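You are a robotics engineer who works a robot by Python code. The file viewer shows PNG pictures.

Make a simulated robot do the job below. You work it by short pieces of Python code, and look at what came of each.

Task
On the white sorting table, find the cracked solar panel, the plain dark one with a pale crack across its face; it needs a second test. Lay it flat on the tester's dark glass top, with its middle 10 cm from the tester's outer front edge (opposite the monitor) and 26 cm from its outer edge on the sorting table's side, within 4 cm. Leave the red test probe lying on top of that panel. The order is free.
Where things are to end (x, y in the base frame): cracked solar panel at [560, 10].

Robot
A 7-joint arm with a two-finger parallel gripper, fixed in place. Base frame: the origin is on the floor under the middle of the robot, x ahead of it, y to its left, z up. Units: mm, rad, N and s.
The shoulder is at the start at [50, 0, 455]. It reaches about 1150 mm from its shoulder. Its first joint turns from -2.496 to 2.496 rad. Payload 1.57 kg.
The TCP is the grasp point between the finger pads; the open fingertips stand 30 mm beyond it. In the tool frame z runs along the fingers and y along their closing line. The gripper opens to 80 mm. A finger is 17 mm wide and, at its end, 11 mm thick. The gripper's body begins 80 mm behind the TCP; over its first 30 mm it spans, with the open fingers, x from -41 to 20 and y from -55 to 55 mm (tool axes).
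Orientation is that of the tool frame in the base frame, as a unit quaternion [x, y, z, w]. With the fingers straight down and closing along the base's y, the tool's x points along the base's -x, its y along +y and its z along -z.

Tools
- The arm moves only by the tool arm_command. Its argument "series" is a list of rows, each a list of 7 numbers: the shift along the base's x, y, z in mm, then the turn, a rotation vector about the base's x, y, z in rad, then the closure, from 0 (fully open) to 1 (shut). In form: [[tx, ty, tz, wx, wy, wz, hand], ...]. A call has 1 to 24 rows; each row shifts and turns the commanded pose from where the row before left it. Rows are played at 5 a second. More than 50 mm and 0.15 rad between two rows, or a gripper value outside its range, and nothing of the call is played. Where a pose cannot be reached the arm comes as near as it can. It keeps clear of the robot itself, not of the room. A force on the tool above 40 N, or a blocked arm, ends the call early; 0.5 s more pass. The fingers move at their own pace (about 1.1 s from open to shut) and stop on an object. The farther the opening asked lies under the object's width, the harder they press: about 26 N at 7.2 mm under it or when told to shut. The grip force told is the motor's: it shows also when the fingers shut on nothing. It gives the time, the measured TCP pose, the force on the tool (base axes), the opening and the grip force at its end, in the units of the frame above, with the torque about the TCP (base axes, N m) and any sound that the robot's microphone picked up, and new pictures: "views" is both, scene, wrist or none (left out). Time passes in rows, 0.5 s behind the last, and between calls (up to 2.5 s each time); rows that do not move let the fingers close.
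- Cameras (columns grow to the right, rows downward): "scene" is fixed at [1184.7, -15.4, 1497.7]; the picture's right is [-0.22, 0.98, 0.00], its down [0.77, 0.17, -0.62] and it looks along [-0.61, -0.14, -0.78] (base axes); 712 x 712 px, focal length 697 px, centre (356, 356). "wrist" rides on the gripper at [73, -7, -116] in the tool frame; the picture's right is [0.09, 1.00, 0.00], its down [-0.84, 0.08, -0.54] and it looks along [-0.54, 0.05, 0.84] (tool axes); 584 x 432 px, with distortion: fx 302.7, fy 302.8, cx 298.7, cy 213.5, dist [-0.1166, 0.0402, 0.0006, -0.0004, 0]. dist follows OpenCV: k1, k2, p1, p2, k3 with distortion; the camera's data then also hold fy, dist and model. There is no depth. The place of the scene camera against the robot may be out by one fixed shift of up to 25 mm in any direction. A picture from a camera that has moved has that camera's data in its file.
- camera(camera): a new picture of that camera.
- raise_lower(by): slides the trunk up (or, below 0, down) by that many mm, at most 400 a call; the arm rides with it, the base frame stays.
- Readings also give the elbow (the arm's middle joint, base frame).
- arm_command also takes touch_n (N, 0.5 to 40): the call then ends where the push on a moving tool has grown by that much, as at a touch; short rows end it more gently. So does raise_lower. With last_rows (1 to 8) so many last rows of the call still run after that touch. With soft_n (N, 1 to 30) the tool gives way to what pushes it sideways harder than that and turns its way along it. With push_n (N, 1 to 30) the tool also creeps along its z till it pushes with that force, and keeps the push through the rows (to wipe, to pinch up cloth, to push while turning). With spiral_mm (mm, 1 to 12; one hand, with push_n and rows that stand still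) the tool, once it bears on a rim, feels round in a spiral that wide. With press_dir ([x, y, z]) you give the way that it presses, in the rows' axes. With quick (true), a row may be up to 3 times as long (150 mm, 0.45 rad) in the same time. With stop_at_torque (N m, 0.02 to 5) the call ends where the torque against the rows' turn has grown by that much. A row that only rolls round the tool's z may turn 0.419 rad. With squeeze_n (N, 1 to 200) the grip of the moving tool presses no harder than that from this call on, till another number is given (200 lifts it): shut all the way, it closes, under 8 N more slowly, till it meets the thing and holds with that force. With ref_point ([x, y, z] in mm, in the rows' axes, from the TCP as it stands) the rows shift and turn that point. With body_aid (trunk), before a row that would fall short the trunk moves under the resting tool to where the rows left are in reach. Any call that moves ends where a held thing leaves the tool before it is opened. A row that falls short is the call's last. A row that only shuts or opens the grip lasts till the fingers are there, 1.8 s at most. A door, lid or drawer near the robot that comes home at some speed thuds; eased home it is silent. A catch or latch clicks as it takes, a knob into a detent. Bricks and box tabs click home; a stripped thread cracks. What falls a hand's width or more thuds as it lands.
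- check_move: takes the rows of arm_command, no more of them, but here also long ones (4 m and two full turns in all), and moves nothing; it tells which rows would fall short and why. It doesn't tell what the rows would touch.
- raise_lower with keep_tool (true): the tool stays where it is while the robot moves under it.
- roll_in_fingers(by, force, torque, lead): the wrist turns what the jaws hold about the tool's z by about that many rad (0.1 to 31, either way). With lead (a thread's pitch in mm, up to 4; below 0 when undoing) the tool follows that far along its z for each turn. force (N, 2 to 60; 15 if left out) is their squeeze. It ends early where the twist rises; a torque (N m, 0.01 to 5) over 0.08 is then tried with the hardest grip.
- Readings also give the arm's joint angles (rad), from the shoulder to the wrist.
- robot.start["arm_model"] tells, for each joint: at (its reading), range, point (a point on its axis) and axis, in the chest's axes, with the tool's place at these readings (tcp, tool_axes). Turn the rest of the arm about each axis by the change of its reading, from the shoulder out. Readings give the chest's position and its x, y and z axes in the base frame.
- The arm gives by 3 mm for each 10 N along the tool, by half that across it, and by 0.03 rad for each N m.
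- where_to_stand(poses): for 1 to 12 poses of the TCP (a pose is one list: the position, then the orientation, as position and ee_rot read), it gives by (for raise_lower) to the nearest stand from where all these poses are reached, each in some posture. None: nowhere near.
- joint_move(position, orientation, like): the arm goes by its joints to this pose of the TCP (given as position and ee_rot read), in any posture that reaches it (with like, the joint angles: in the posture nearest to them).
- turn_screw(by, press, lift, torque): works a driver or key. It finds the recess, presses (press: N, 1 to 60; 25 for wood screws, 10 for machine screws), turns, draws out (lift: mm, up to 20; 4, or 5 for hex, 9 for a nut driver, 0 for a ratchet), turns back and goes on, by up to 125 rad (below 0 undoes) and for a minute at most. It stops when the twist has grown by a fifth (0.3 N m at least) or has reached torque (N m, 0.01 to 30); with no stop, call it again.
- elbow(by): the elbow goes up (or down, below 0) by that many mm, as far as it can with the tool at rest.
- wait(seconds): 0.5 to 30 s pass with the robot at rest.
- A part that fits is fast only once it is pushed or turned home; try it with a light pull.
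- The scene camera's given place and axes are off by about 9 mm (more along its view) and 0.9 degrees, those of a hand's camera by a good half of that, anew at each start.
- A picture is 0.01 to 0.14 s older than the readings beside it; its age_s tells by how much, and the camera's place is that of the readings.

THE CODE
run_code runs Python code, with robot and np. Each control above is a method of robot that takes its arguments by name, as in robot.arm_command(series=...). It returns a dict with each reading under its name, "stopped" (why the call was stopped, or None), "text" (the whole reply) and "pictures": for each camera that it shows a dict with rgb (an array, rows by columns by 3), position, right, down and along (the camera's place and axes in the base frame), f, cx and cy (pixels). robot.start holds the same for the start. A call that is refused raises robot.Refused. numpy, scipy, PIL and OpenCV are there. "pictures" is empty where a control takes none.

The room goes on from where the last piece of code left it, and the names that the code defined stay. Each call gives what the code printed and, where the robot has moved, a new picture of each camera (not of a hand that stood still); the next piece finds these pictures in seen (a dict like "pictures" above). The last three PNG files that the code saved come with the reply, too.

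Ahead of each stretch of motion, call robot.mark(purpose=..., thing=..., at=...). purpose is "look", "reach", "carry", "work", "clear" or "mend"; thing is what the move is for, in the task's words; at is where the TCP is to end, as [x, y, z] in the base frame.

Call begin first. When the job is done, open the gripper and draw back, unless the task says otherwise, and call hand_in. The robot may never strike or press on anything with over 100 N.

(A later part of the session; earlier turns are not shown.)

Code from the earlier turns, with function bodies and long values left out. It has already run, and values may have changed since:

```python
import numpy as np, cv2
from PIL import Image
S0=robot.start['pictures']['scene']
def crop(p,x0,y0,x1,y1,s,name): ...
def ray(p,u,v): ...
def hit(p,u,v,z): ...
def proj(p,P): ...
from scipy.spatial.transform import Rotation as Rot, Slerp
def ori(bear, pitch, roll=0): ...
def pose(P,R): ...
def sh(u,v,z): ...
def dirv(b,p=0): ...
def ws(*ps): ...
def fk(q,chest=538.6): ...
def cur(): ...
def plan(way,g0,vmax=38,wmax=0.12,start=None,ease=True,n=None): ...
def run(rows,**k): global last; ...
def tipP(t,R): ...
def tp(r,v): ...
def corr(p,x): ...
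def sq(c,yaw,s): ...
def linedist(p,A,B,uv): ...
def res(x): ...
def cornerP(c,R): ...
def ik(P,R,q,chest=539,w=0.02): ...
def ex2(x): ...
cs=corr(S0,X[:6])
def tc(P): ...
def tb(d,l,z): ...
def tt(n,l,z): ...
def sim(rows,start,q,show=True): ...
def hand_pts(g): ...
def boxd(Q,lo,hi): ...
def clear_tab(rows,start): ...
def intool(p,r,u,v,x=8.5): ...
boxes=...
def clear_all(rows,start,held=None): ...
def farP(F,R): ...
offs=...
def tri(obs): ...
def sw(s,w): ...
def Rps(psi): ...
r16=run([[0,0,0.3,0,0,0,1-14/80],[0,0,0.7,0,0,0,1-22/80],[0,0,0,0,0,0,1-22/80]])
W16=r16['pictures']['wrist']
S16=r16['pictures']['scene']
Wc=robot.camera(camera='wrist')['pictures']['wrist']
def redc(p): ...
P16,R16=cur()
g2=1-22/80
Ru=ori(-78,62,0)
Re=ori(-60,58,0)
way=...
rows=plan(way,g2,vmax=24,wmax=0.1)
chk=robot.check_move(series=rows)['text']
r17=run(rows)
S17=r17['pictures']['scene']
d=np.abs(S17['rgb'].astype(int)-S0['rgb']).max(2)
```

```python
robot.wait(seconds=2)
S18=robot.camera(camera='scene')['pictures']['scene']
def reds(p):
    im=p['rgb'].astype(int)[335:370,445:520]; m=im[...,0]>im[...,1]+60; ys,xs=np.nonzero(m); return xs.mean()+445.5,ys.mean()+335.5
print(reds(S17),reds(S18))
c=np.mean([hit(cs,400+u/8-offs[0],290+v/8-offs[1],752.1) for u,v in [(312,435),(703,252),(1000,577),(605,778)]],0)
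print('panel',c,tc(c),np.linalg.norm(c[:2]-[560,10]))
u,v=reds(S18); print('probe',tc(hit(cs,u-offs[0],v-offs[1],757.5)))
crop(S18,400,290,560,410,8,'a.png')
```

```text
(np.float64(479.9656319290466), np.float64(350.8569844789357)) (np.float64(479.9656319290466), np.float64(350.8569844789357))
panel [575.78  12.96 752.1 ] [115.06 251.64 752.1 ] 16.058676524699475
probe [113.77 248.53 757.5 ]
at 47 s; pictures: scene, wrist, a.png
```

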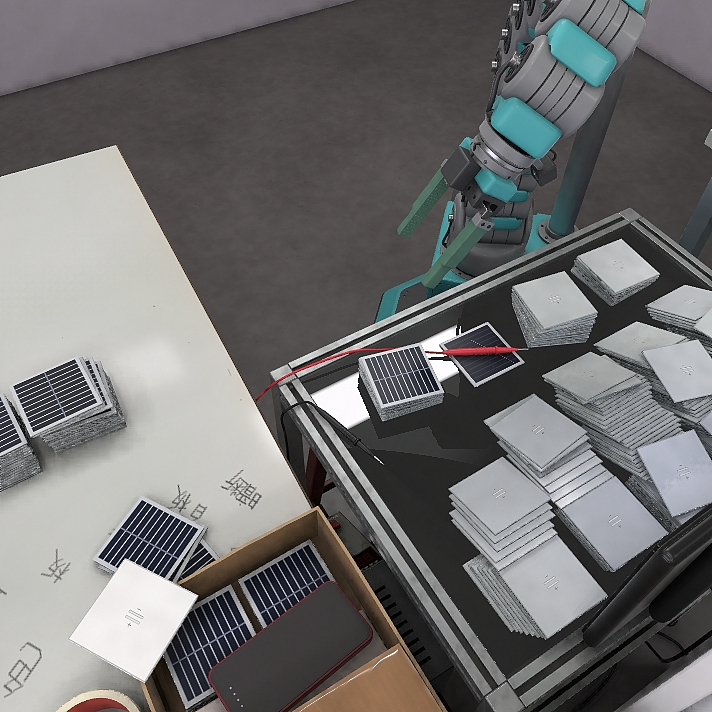

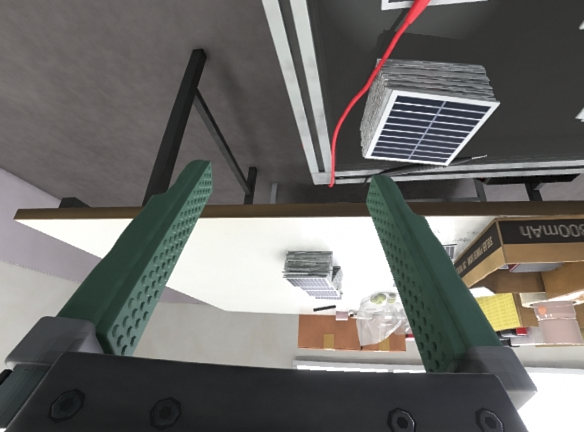

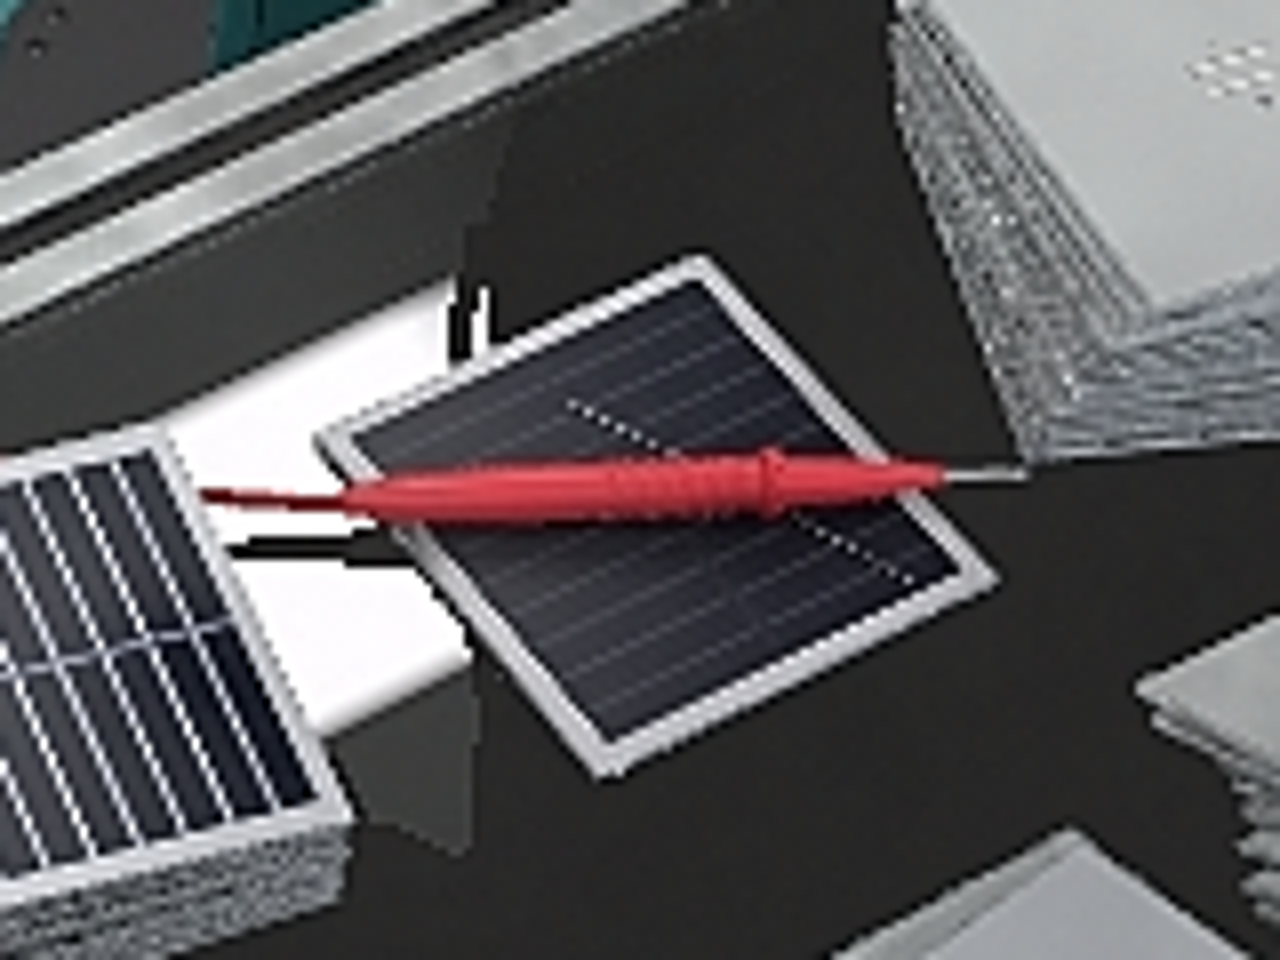

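Request:
hand_in()

```text
Handed in.
```

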